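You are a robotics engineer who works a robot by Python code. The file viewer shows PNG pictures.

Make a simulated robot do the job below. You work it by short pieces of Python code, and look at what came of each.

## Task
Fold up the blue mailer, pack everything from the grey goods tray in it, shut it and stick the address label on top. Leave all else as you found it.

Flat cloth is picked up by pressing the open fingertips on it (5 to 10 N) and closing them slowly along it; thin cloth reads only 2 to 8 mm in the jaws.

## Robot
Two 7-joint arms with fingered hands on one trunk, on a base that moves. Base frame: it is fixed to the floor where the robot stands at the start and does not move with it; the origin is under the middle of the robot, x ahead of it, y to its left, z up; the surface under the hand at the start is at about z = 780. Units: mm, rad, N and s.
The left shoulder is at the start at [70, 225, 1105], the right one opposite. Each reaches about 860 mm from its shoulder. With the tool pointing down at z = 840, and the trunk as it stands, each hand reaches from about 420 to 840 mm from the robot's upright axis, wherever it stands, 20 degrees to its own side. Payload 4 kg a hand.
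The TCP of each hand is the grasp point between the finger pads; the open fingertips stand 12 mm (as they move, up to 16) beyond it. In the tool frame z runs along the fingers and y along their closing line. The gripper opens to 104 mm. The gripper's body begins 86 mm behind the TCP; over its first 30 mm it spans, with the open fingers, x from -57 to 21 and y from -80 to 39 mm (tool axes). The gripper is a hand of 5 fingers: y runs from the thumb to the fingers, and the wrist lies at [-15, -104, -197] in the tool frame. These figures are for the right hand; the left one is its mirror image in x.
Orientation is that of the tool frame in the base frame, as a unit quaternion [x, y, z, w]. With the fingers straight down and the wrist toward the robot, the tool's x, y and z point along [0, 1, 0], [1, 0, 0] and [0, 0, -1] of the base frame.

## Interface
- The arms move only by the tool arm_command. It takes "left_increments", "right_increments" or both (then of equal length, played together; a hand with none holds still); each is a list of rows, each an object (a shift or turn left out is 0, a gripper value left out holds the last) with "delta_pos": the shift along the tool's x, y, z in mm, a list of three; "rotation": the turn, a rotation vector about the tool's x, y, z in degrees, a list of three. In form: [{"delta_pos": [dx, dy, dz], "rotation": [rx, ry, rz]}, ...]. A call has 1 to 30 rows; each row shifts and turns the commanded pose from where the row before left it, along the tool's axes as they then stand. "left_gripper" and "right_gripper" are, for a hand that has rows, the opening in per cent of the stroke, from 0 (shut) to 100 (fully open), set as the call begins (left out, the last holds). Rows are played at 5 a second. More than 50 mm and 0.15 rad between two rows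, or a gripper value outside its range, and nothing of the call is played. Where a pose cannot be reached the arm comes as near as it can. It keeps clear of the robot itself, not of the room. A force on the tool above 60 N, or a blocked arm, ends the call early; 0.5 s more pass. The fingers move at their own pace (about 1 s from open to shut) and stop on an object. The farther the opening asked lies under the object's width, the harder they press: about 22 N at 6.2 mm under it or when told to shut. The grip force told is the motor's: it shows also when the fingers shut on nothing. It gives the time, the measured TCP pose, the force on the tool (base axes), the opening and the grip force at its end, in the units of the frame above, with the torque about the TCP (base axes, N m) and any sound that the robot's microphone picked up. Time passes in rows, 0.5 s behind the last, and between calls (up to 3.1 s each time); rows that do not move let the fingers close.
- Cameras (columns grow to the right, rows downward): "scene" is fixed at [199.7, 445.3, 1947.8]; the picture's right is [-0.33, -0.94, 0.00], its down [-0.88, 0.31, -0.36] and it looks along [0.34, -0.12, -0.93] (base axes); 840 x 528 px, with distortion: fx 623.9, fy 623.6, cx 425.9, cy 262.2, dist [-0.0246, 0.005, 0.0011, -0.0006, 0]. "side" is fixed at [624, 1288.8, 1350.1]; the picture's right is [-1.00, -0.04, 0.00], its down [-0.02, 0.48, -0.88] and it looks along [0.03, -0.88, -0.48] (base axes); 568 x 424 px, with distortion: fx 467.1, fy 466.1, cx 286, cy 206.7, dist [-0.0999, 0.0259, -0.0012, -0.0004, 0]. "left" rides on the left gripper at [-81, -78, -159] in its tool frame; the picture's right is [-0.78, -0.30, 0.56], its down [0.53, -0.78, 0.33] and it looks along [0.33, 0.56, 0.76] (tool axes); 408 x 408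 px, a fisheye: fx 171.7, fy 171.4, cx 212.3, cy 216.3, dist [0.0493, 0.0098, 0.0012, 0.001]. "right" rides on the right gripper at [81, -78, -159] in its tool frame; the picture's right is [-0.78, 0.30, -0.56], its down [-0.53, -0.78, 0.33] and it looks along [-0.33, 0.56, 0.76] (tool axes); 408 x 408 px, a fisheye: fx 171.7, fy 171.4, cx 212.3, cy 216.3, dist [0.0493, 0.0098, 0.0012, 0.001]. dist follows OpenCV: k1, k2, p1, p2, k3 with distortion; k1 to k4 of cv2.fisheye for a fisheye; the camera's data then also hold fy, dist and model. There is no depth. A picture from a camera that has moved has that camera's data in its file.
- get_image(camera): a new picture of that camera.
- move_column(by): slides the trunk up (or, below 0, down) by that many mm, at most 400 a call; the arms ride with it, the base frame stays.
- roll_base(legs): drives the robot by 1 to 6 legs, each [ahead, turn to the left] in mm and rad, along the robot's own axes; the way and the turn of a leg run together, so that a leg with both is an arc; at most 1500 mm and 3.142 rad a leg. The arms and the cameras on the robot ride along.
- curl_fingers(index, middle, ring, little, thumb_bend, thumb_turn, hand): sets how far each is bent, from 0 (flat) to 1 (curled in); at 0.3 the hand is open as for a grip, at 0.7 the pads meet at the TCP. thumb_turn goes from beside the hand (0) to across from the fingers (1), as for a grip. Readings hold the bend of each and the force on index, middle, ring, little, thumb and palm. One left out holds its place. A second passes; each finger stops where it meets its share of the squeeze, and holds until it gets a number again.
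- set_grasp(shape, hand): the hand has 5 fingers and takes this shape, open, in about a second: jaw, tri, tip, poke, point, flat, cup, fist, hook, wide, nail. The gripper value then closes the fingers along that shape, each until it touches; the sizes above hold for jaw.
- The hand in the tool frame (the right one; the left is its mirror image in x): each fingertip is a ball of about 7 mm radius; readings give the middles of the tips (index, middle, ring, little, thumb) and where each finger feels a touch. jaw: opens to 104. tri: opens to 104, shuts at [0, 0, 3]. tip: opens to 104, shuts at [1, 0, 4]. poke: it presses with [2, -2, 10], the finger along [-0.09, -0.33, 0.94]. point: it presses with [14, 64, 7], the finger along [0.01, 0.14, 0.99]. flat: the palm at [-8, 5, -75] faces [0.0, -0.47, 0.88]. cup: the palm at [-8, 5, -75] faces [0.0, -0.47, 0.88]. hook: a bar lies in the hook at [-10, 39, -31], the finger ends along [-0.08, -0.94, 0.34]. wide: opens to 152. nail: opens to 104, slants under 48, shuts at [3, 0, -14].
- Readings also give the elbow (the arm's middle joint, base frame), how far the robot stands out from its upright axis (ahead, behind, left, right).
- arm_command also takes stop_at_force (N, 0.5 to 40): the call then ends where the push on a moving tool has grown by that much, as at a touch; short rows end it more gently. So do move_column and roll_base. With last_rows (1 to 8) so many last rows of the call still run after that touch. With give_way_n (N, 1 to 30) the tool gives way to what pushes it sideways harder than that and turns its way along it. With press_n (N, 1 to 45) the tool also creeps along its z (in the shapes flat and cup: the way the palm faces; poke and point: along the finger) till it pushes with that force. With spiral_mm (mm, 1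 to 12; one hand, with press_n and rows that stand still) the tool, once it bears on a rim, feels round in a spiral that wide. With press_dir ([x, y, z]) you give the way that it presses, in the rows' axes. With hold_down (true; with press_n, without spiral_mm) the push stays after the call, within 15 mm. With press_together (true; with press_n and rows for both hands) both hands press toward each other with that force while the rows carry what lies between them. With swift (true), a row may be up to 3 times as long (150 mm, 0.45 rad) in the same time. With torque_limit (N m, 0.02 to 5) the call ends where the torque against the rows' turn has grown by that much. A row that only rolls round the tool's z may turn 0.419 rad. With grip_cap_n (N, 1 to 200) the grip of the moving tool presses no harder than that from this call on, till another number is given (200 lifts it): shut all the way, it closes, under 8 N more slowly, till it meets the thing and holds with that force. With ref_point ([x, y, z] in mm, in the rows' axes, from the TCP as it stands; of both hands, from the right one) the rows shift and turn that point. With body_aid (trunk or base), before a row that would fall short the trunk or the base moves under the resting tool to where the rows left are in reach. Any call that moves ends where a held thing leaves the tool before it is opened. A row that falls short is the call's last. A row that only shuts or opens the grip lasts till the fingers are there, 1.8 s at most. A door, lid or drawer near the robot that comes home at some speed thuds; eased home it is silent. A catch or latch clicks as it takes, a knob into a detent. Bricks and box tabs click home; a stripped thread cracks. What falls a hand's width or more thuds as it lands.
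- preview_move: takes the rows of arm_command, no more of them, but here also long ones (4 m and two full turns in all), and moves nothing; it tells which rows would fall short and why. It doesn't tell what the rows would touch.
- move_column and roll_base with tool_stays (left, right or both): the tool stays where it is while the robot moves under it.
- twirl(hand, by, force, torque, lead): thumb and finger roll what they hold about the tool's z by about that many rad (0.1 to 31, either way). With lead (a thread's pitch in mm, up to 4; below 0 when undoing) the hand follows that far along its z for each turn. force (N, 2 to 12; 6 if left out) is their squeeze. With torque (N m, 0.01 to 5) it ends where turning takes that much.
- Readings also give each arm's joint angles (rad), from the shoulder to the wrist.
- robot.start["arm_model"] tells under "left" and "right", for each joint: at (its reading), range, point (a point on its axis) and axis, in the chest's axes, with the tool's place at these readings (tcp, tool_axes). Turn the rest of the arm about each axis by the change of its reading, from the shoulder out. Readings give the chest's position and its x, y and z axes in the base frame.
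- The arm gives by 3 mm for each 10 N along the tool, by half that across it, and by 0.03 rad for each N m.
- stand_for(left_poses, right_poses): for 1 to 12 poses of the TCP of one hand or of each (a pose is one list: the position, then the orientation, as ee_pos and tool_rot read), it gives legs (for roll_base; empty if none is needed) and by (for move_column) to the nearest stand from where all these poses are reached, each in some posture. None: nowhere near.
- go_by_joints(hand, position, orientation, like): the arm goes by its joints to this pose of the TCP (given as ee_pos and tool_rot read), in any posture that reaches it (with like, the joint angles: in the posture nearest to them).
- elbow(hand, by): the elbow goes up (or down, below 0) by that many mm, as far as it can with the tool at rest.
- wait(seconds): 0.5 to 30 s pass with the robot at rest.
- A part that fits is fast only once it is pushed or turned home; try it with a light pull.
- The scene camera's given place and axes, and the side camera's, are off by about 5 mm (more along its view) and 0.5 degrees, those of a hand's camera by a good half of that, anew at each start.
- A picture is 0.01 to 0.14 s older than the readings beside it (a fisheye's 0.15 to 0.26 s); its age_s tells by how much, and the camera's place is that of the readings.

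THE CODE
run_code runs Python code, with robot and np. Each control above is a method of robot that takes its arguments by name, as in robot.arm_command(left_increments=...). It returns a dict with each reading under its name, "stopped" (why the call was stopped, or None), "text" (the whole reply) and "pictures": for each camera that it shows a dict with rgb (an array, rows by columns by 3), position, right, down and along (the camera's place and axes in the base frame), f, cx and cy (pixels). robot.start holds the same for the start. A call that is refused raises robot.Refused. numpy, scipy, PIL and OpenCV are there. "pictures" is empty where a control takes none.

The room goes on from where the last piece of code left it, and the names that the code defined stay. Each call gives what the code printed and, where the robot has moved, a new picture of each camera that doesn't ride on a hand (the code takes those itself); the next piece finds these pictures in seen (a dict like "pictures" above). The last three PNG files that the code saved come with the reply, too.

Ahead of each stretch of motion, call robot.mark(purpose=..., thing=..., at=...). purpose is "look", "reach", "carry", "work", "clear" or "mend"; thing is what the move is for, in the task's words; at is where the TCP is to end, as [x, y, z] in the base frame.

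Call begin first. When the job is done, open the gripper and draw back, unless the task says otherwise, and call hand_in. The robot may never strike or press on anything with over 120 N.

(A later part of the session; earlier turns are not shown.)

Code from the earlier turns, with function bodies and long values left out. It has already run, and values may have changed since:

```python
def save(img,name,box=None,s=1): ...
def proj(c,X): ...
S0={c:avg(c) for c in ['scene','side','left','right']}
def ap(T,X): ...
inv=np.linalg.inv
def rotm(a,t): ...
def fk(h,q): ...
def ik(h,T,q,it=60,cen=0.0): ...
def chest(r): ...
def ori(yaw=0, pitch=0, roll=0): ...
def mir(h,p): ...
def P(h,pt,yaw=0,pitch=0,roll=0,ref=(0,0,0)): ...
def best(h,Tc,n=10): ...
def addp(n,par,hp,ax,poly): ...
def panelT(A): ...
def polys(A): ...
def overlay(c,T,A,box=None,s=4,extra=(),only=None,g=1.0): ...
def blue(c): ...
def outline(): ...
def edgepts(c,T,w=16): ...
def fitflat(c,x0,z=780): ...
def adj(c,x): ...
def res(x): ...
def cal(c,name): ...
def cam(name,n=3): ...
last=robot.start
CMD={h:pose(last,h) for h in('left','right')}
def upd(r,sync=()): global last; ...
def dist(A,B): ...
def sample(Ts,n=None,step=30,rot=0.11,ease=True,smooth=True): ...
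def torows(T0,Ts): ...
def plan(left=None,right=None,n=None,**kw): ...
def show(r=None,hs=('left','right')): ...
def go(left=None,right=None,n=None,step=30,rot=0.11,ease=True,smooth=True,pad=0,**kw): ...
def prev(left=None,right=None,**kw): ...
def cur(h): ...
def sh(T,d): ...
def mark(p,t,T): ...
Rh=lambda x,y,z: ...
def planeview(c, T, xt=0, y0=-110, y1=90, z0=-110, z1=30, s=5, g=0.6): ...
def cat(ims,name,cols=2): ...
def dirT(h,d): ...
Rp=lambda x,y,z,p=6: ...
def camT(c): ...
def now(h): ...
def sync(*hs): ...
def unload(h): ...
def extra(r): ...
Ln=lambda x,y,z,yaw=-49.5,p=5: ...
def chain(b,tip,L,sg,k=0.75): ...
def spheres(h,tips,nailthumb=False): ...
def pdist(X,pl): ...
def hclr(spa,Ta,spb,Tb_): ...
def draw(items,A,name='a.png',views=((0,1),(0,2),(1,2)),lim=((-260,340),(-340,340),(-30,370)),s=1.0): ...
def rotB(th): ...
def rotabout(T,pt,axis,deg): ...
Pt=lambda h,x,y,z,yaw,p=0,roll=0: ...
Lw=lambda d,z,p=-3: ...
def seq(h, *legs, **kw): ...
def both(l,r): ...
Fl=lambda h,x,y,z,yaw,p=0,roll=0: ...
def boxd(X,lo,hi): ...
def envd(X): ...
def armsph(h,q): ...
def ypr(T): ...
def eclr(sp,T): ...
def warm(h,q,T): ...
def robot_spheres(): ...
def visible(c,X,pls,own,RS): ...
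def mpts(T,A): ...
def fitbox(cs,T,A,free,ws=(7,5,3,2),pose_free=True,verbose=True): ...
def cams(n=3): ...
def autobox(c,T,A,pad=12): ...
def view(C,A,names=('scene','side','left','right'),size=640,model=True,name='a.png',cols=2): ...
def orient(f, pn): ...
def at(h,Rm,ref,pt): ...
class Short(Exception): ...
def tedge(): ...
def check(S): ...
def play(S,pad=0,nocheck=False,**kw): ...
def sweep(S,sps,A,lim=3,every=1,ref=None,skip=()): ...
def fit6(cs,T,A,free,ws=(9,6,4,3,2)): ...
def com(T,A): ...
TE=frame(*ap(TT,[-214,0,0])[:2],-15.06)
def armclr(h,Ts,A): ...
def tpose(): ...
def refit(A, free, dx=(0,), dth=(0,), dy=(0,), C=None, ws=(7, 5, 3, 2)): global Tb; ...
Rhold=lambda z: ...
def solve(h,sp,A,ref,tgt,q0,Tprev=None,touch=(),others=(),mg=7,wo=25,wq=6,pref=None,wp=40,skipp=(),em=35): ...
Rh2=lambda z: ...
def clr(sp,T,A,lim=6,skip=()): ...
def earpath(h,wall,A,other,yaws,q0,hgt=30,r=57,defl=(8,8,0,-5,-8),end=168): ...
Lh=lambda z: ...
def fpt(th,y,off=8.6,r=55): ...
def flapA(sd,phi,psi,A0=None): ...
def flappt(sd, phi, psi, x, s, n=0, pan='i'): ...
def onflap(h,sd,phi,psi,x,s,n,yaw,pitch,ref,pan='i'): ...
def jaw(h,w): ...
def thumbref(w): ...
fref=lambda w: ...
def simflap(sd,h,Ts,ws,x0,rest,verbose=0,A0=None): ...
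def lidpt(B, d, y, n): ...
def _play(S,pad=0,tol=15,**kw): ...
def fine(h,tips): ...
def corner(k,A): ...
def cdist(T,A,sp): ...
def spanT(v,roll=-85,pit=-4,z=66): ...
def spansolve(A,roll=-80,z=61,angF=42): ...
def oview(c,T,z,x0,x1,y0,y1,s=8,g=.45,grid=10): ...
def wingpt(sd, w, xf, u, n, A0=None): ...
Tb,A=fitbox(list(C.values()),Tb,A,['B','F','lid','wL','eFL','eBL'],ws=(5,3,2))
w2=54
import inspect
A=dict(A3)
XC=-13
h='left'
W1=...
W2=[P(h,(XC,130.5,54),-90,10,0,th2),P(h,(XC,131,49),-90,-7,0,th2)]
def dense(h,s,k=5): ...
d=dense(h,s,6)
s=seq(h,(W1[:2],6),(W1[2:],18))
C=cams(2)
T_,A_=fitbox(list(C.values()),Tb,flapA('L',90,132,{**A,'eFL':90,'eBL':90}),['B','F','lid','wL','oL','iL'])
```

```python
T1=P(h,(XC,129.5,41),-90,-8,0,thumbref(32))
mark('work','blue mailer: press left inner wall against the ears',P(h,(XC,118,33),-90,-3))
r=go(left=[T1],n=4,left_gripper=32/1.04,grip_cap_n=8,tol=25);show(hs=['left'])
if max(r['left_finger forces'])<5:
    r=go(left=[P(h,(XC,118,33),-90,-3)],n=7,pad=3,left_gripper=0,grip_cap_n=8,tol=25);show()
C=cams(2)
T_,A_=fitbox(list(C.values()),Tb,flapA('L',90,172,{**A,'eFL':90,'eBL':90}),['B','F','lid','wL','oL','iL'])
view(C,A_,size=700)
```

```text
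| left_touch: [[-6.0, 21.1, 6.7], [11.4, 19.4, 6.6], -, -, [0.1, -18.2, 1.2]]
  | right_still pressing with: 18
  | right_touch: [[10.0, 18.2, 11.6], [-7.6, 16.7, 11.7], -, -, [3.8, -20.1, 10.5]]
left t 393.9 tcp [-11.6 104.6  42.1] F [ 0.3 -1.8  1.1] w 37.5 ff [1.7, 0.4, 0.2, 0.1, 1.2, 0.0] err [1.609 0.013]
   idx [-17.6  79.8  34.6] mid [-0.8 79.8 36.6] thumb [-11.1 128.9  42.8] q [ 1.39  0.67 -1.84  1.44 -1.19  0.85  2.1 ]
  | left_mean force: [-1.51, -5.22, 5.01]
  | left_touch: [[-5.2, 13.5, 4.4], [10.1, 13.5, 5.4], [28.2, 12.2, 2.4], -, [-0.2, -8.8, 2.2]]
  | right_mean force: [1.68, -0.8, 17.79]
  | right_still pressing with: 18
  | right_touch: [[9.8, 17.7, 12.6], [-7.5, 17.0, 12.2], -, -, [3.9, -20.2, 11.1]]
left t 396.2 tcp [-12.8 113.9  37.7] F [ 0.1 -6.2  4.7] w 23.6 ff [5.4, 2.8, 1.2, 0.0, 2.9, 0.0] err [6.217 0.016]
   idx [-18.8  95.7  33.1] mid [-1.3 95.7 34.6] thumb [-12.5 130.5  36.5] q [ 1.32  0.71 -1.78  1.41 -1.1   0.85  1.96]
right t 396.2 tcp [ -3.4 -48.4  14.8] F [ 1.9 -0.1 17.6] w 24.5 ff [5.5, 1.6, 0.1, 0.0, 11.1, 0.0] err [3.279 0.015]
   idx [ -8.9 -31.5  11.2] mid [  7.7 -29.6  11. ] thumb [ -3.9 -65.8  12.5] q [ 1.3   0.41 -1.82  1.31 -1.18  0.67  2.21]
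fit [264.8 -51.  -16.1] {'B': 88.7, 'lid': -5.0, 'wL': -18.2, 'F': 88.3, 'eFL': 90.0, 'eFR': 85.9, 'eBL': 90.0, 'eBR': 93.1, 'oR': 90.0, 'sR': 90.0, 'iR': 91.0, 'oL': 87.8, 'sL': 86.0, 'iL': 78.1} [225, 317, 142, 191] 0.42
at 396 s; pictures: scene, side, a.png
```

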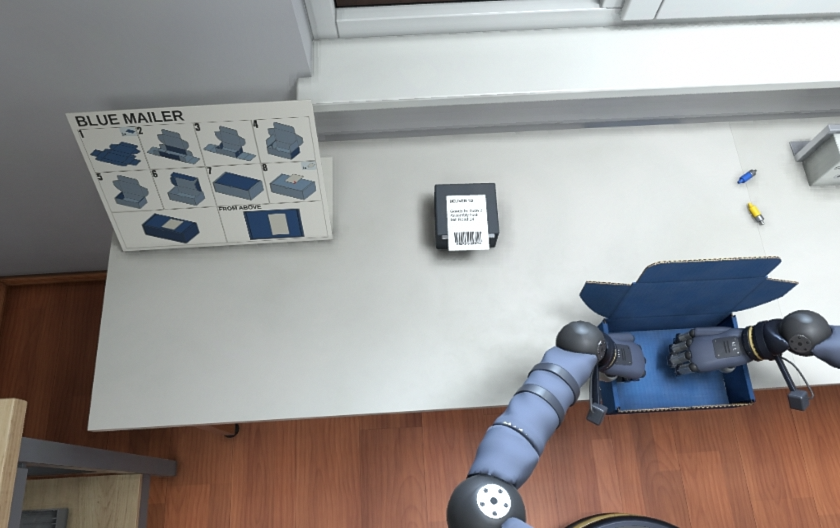

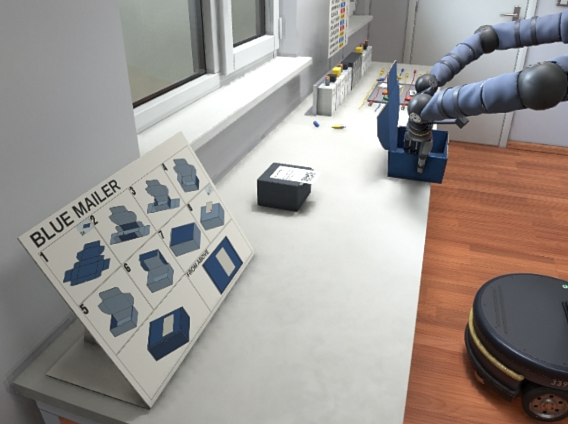

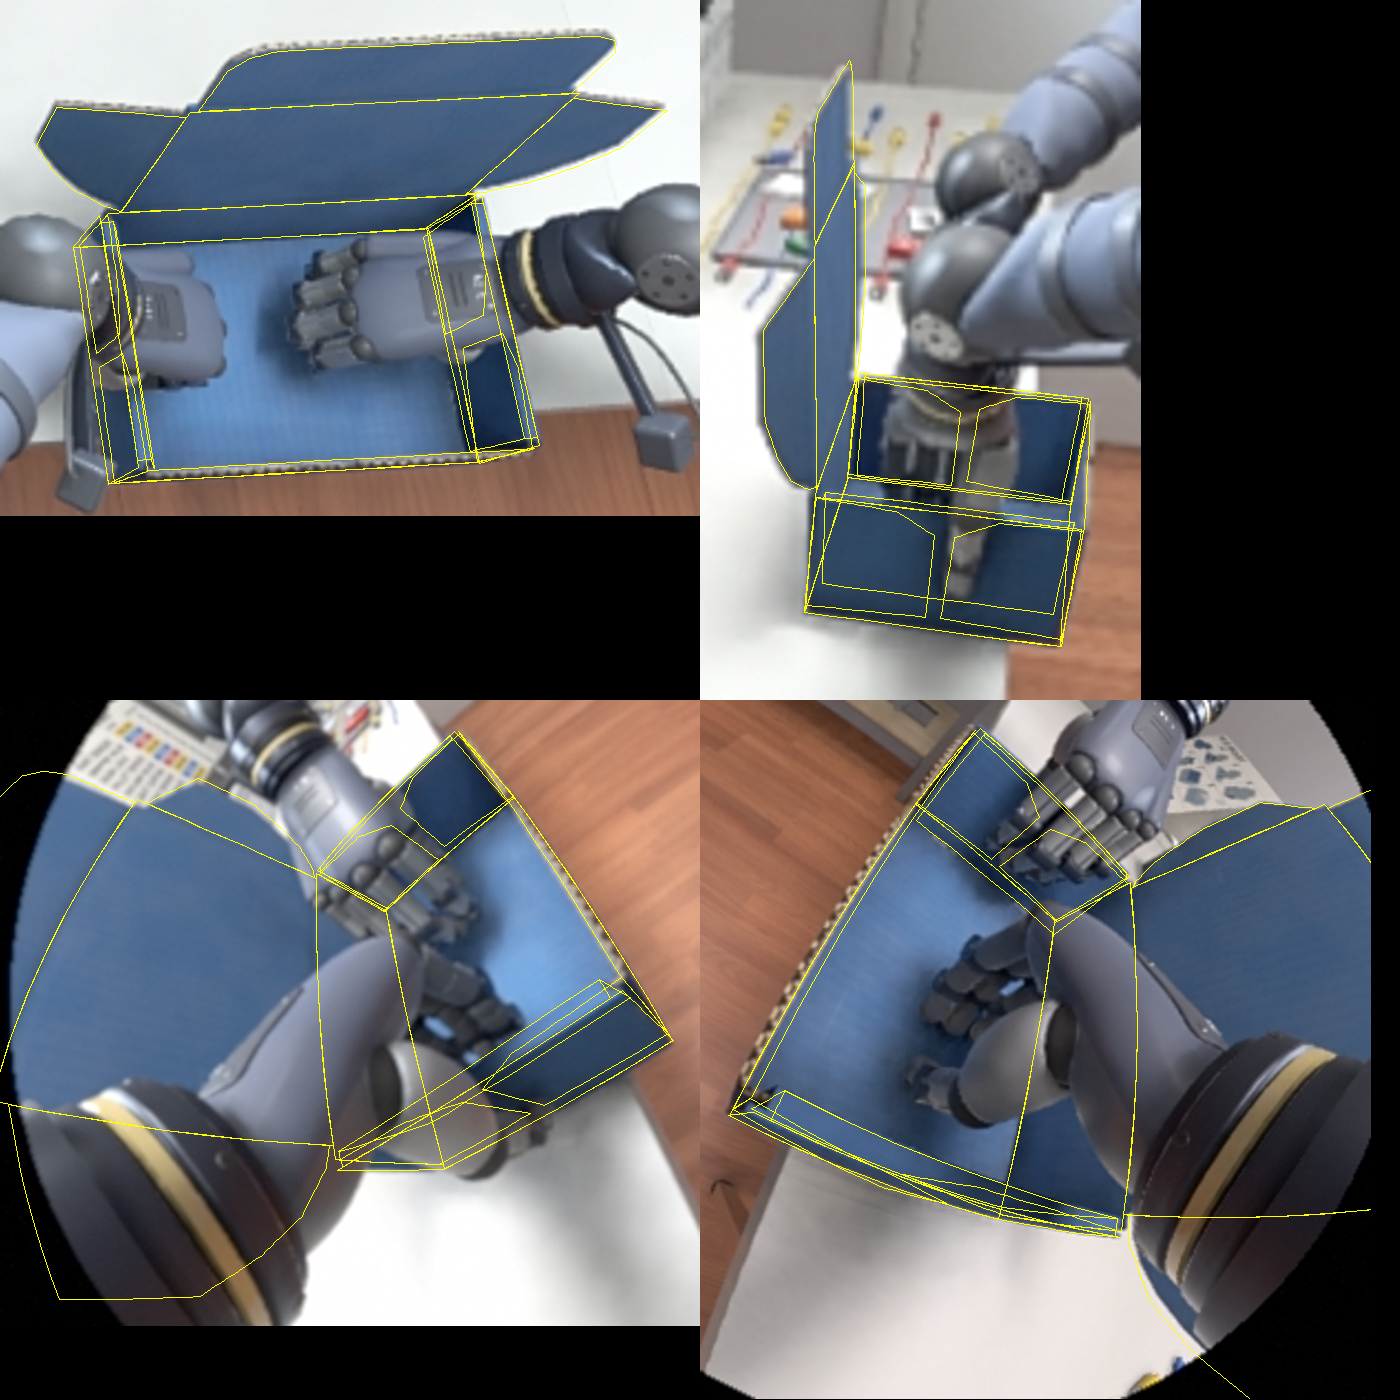

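```python
C=cams(4)
def zoom(c,X,r=40,s=8,A=None,T=None,g=.6,only=None):
    T=Tb if T is None else T
    u,v=proj(c,ap(T,np.array(X,float)));return overlay(c,T,A,(int(u-r),int(v-r),int(u+r),int(v+r)),s,g=g,only=only)
cat([zoom(C['left'],(-55,110,45),45,8),zoom(C['right'],(-45,110,40),45,8),zoom(C['scene'],(0,115,50),60,6),zoom(C['side'],(0,118,60),40,9)],'a.png',2)
```

```text
at 396 s; pictures: a.png
```

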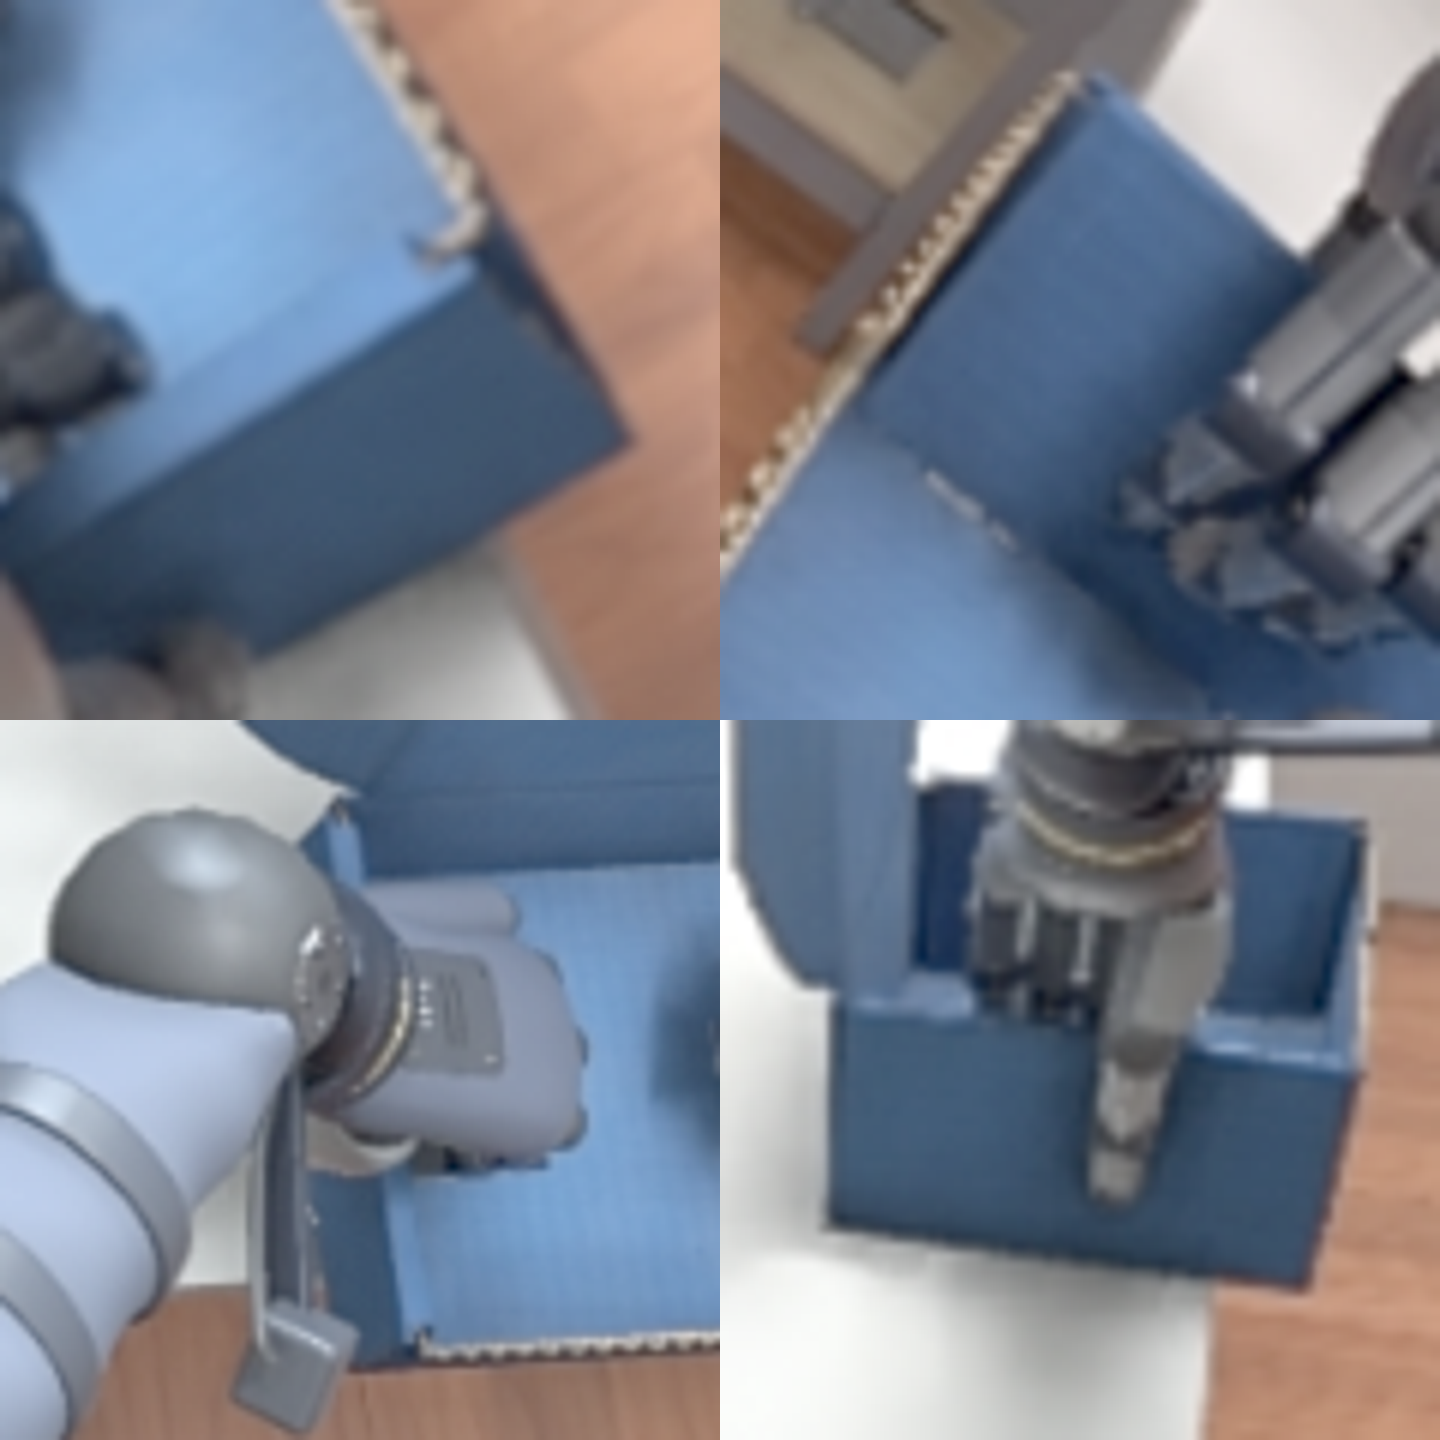

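```python
r=go(left=[P(h,(XC,117,42),-90,-3)],n=5,pad=4,left_gripper=0,grip_cap_n=8,tol=25);show()
C=cams(3)
cat([zoom(C['left'],(-55,110,45),45,8),zoom(C['right'],(-45,110,40),45,8),zoom(C['scene'],(0,115,50),60,6),zoom(C['side'],(0,118,60),40,9)],'a.png',2)
```

```text
| left_mean force: [-1.08, -4.26, -0.11]
  | left_touch: [[-6.8, 11.9, 4.9], [10.8, 12.9, 4.3], [27.6, 11.4, 1.8], -, [0.3, -8.9, 2.5]]
  | right_mean force: [0.58, 0.44, 18.39]
  | right_still pressing with: 18
  | right_touch: [[10.5, 18.4, 12.2], [-7.0, 16.7, 12.4], -, -, [4.4, -20.0, 10.9]]
left t 398.1 tcp [-14.5 115.3  39.6] F [-0.4 -4.6  0.5] w 22.1 ff [4.2, 2.2, 0.4, 0.0, 3.1, 0.1] err [3.272 0.01 ]
   idx [-20.7  98.2  35.4] mid [-3.5 98.6 35.4] thumb [-14.2 131.9  38.5] q [ 1.34  0.72 -1.78  1.42 -1.1   0.86  1.97]
right t 398.1 tcp [ -5.1 -47.7  14.8] F [ 0.8  0.4 17.4] w 24.5 ff [5.7, 2.1, 0.0, 0.0, 10.6, 0.1] err [3.153 0.016]
   idx [-10.6 -30.1  10.4] mid [  5.9 -28.9  11. ] thumb [ -5.7 -65.   12.4] q [ 1.3   0.41 -1.82  1.31 -1.18  0.67  2.21]
at 398 s; pictures: scene, side, a.png
```

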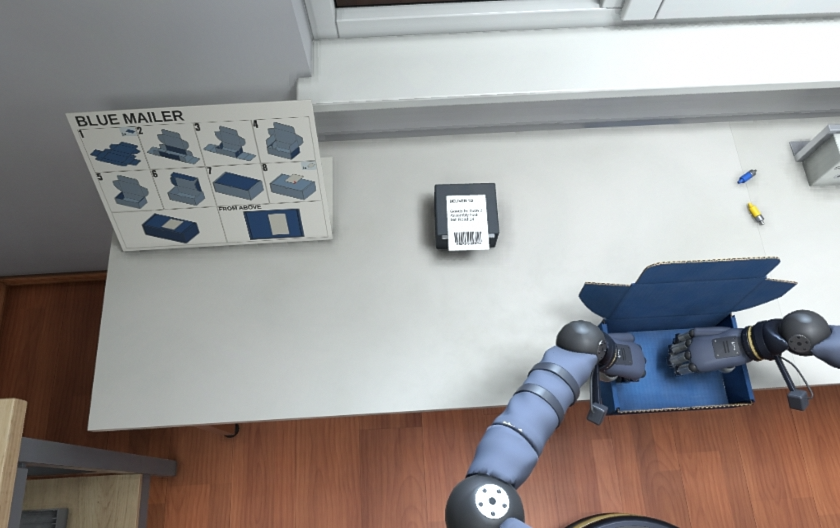

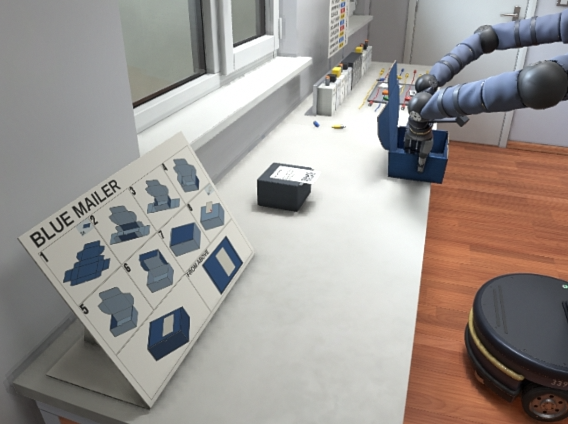

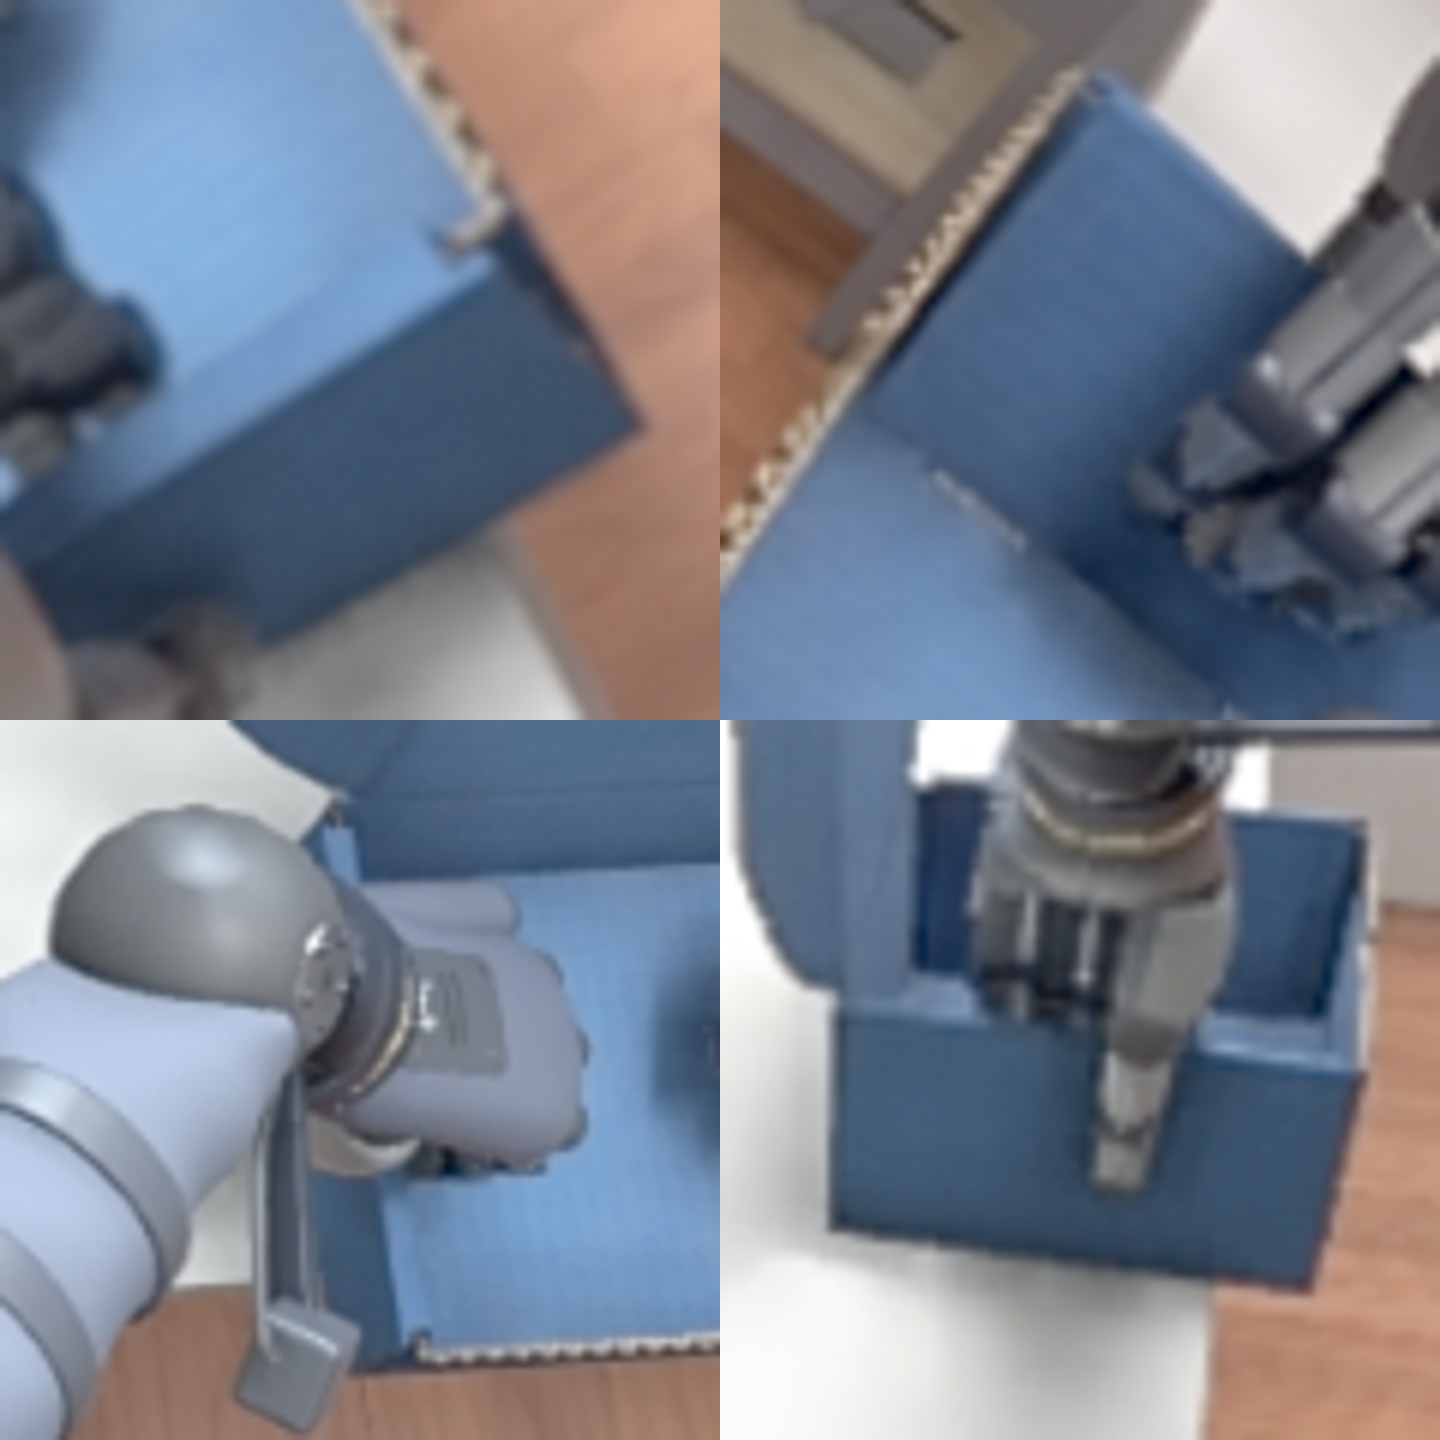

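```python
r=go(left=[P(h,(XC-1,117.5,46),-90,-3)],n=4,pad=5,left_gripper=0,grip_cap_n=20,tol=25);show();print(r['left_grip_force'] if 'left_grip_force' in r else [k for k in r if 'grip' in k])
C=cams(3)
cat([zoom(C['left'],(-55,110,45),45,8),zoom(C['right'],(-45,110,40),45,8),zoom(C['scene'],(0,115,50),60,6),zoom(C['side'],(0,118,60),40,9)],'a.png',2)
```

```text
| left_mean force: [-0.08, 2.0, -0.09]
  | left_touch: [[-6.5, 3.6, 3.4], [11.1, 3.4, 3.1], -, [42.7, 3.7, -12.4], [-0.2, -5.0, 2.0]]
  | right_mean force: [0.97, -0.08, 18.57]
  | right_still pressing with: 18
  | right_touch: [[9.9, 18.2, 10.9], [-6.5, 17.1, 11.6], -, -, [4.4, -19.7, 10.9]]
left t 400.1 tcp [-13.3 118.1  44. ] F [-0.4  1.8  1. ] w 8.6 ff [8.3, 3.7, 0.1, 0.5, 14.3, 0.0] err [2.199 0.009]
   idx [-19.2 108.6  41.1] mid [ -2.1 108.4  40.8] thumb [-12.8 128.   42.4] q [ 1.34  0.73 -1.78  1.43 -1.1   0.86  1.97]
right t 400.1 tcp [ -3.4 -47.4  15.3] F [ 1.   1.5 18.2] w 24.5 ff [7.4, 1.9, 0.0, 0.0, 9.1, 0.0] err [4.15  0.016]
   idx [ -9.2 -30.2  11.7] mid [  7.6 -28.6  11.5] thumb [ -4.  -65.6  12.5] q [ 1.3   0.41 -1.82  1.31 -1.18  0.67  2.21]
[]
at 400 s; pictures: scene, side, a.png
```

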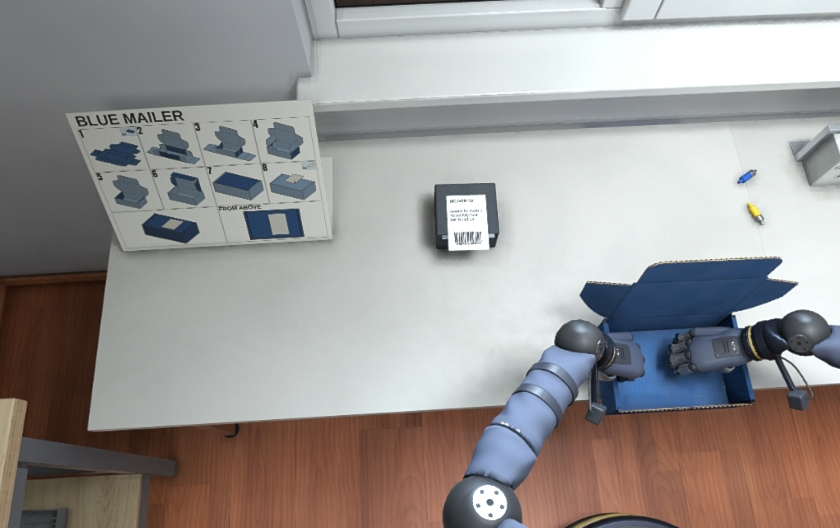

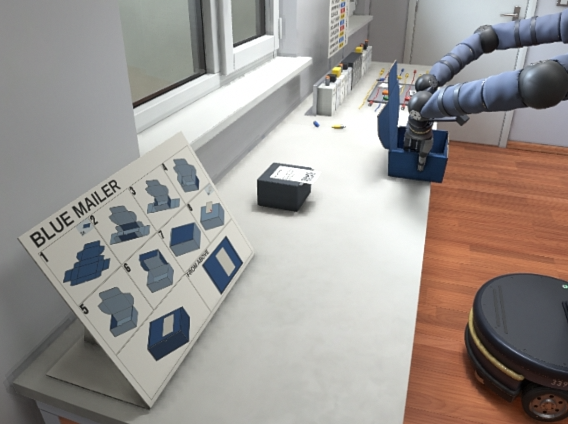

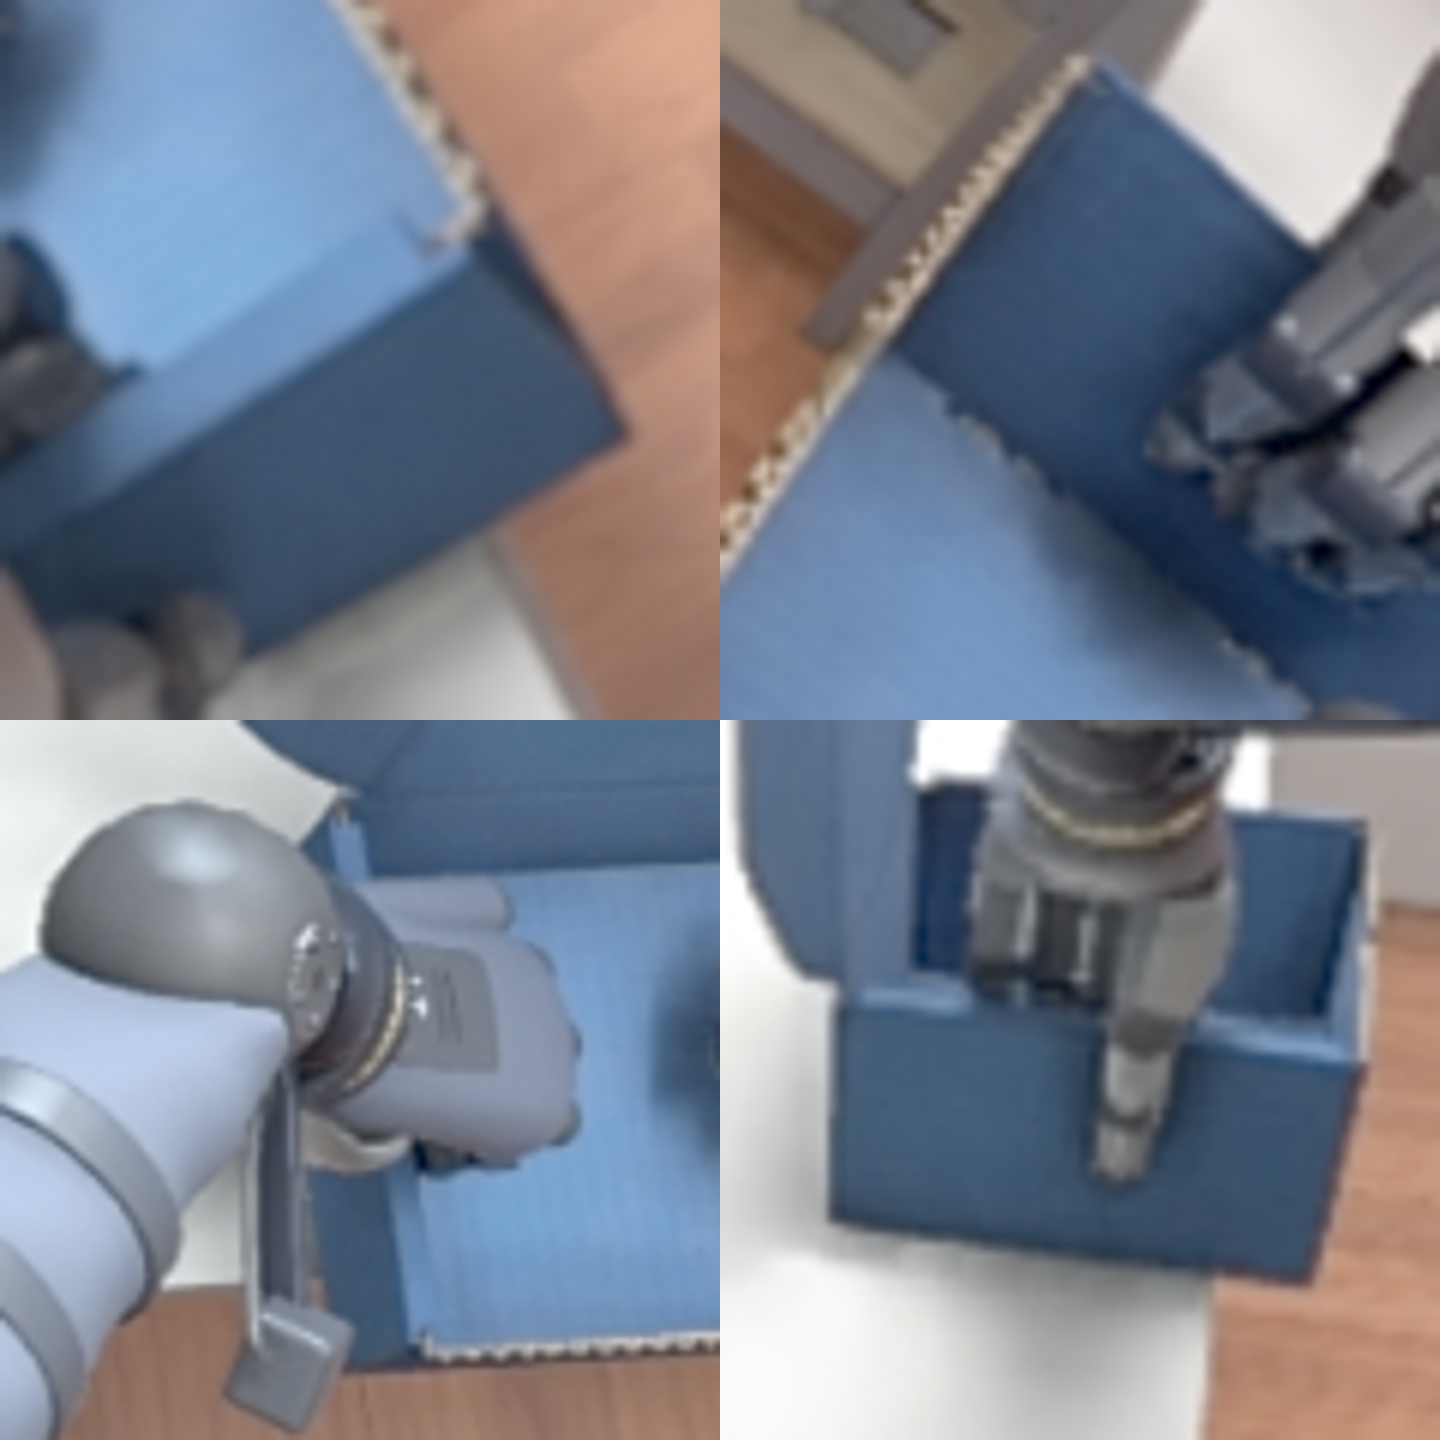

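```python
T=P(h,(XC,118.3,13),-90,-2)
mark('work','blue mailer: press left inner wall down, tabs into slots',T)
r=go(left=[T],n=9,pad=3,tol=30,stop_at_force=35);show()
C=cams(3)
cat([zoom(C['left'],(-55,110,45),45,8),zoom(C['right'],(-45,110,40),45,8),zoom(C['scene'],(0,115,50),60,6),zoom(C['side'],(0,118,60),40,9)],'a.png',2)
```

```text
| left_mean force: [-1.72, 9.54, 28.09]
  | left_touch: [[-5.7, 3.0, 3.4], [11.3, 3.7, 2.0], -, [42.1, 3.3, -12.1], [-0.2, -6.6, 2.7]]
  | right_mean force: [2.88, -0.89, 17.14]
  | right_still pressing with: 18
  | right_touch: [[9.4, 18.0, 11.8], [-7.5, 17.6, 12.4], -, -, [2.3, -20.6, 10.4]]
  | heard: click, click
heard click, click
left t 402.8 tcp [-10.4 116.4  29.8] F [-5.   9.4 27.2] w 9.0 ff [10.7, 4.8, 0.0, 0.6, 24.6, 0.0] err [1.7104e+01 1.6000e-02]
   idx [-16.6 109.7  28.2] mid [  0.5 108.9  28. ] thumb [-11.7 127.2  28.2] q [ 1.3   0.71 -1.76  1.38 -1.09  0.84  1.92]
right t 402.8 tcp [ -5.5 -47.6  14.6] F [ 2.9  0.9 17.4] w 24.4 ff [4.5, 2.0, 0.0, 0.0, 10.4, 0.1] err [3.167 0.014]
   idx [-11.2 -28.8  10.6] mid [  5.6 -28.8  10.8] thumb [ -5.6 -64.7  12.1] q [ 1.29  0.41 -1.82  1.3  -1.18  0.67  2.21]
at 403 s; pictures: scene, side, a.png
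```

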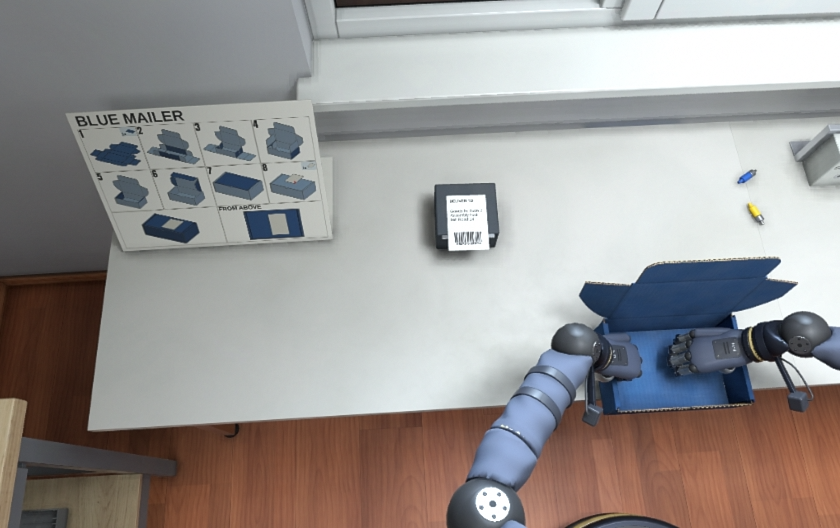

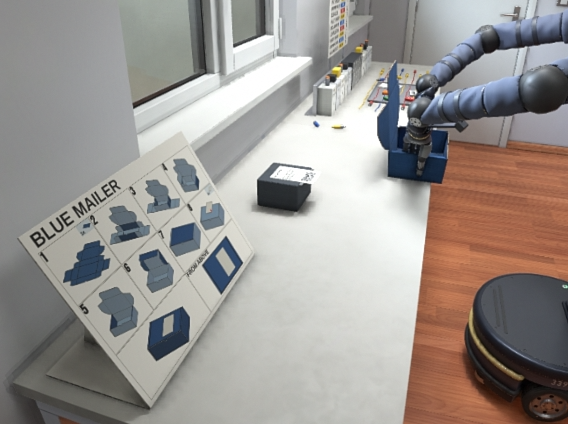

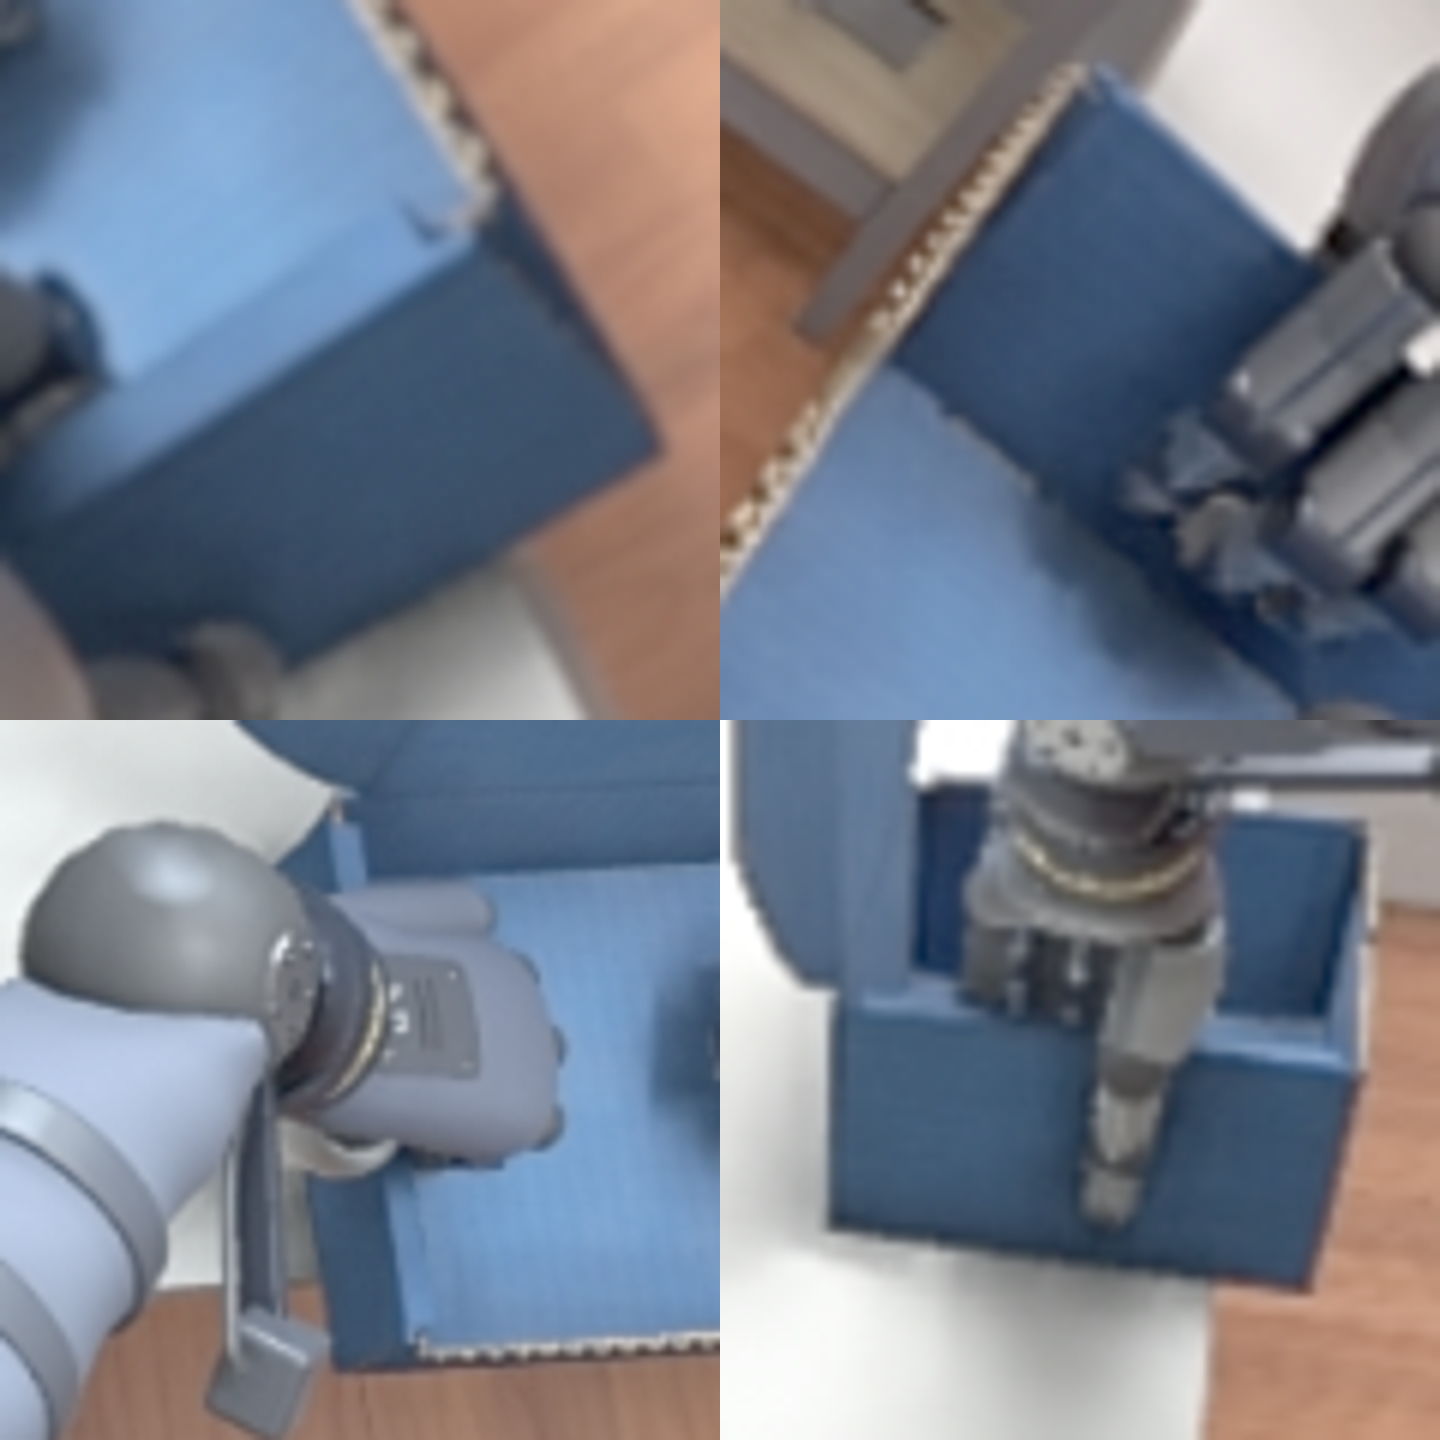

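```python
A={**A,'eFL':90,'eBL':90,'oL':90,'sL':90,'iL':91,'F':88.5,'B':88.5,'lid':-5,'wL':-18}
C=cams(6)
Tb,A=fitbox(list(C.values()),Tb,A,['B','F','lid','wL','wR','tuck'])
tpose()
cat([overlay(C['side'],Tb,None,(300,30,470,200),6,g=1.1),overlay(C['left'],Tb,None,(0,0,408,408),2.5,g=1.0)],'a.png',2)
for k,v in last.items():
    if k not in('text','pictures'):print(k,v)
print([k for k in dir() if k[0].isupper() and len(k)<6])
```

```text
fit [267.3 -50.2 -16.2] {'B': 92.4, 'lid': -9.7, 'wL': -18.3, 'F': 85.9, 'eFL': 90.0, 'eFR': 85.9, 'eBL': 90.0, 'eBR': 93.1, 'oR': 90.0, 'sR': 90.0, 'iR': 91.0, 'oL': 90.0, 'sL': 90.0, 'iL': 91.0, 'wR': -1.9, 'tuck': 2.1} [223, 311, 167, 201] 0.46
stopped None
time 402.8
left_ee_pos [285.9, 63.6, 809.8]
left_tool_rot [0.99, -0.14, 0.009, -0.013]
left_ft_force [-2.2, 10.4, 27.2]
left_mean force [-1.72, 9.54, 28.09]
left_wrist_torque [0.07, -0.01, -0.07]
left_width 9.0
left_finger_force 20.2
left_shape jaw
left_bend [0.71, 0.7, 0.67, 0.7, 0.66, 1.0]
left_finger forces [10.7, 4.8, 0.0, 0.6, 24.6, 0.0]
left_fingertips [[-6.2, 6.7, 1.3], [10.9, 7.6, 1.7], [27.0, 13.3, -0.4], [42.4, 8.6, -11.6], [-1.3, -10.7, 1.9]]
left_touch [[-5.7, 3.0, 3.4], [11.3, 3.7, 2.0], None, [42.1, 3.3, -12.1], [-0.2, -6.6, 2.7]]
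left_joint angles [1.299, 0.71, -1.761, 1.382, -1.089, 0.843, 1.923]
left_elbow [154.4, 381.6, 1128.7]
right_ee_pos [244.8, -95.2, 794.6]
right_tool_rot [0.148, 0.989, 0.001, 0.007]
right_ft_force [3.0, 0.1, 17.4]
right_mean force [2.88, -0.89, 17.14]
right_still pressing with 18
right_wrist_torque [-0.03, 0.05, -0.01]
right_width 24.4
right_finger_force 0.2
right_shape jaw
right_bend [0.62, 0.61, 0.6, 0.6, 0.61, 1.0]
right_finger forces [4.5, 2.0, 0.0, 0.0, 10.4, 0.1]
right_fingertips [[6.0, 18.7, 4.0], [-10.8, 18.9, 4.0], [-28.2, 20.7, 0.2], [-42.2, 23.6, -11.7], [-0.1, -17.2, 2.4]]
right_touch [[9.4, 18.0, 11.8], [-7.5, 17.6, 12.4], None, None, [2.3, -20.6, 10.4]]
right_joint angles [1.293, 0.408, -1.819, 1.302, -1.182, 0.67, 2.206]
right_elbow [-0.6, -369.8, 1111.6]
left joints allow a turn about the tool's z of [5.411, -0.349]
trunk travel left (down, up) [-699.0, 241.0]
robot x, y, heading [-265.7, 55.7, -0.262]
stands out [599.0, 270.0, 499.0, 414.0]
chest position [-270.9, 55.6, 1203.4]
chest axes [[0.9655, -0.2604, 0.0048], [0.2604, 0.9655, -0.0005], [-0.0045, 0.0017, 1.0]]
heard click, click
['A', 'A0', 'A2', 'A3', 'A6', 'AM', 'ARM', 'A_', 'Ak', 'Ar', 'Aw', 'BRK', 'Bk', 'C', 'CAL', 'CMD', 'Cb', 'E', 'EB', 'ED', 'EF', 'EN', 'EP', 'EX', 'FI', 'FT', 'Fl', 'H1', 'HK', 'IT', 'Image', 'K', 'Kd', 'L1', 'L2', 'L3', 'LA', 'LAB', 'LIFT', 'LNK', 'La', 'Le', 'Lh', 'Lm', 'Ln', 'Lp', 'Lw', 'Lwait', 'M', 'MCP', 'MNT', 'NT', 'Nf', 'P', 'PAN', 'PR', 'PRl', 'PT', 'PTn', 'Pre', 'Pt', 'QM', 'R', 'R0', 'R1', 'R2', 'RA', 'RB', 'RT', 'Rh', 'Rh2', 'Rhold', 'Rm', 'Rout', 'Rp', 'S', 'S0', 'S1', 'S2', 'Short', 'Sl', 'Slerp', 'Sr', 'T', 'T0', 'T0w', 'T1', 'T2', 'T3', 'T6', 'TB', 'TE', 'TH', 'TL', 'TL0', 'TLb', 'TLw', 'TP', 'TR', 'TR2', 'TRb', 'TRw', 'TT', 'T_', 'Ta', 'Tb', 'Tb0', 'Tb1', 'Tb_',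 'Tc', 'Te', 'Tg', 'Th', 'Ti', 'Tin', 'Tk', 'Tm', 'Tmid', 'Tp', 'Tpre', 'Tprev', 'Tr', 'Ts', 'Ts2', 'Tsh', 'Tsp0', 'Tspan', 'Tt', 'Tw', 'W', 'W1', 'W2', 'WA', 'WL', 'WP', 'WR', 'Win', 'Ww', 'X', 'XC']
at 403 s; pictures: none, as the robot has not moved
```

View a.png

```text
The path a.png is not an absolute path, it should start with `/`. Maybe you meant /a.png?
```

```python
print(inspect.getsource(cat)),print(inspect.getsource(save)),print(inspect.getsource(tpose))
cat([overlay(C['side'],Tb,None,(300,30,470,200),6,g=1.1),overlay(C['left'],Tb,None,(0,0,408,408),2.5,g=1.0)],'b.png',2)
print(type(S0), S0.keys() if hasattr(S0,'keys') else None, TE)
import os;print(os.getcwd(),os.listdir('.'))
```

```text
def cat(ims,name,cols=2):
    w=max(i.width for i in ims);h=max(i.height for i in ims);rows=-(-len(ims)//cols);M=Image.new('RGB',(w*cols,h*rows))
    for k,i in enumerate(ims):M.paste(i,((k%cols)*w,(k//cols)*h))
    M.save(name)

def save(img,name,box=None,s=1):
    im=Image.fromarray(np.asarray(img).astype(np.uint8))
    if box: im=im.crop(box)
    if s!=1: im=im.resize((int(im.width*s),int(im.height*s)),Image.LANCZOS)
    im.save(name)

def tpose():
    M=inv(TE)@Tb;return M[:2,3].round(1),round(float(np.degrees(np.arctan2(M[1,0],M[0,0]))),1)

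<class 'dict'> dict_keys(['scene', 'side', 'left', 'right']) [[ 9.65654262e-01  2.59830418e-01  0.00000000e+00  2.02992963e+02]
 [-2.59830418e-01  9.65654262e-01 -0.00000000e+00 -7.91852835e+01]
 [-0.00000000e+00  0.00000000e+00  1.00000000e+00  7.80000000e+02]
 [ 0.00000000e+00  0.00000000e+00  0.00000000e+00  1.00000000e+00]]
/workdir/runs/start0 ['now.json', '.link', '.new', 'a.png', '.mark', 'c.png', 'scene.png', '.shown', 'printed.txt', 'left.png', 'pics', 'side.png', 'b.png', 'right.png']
at 403 s; pictures: none, as the robot has not moved
```

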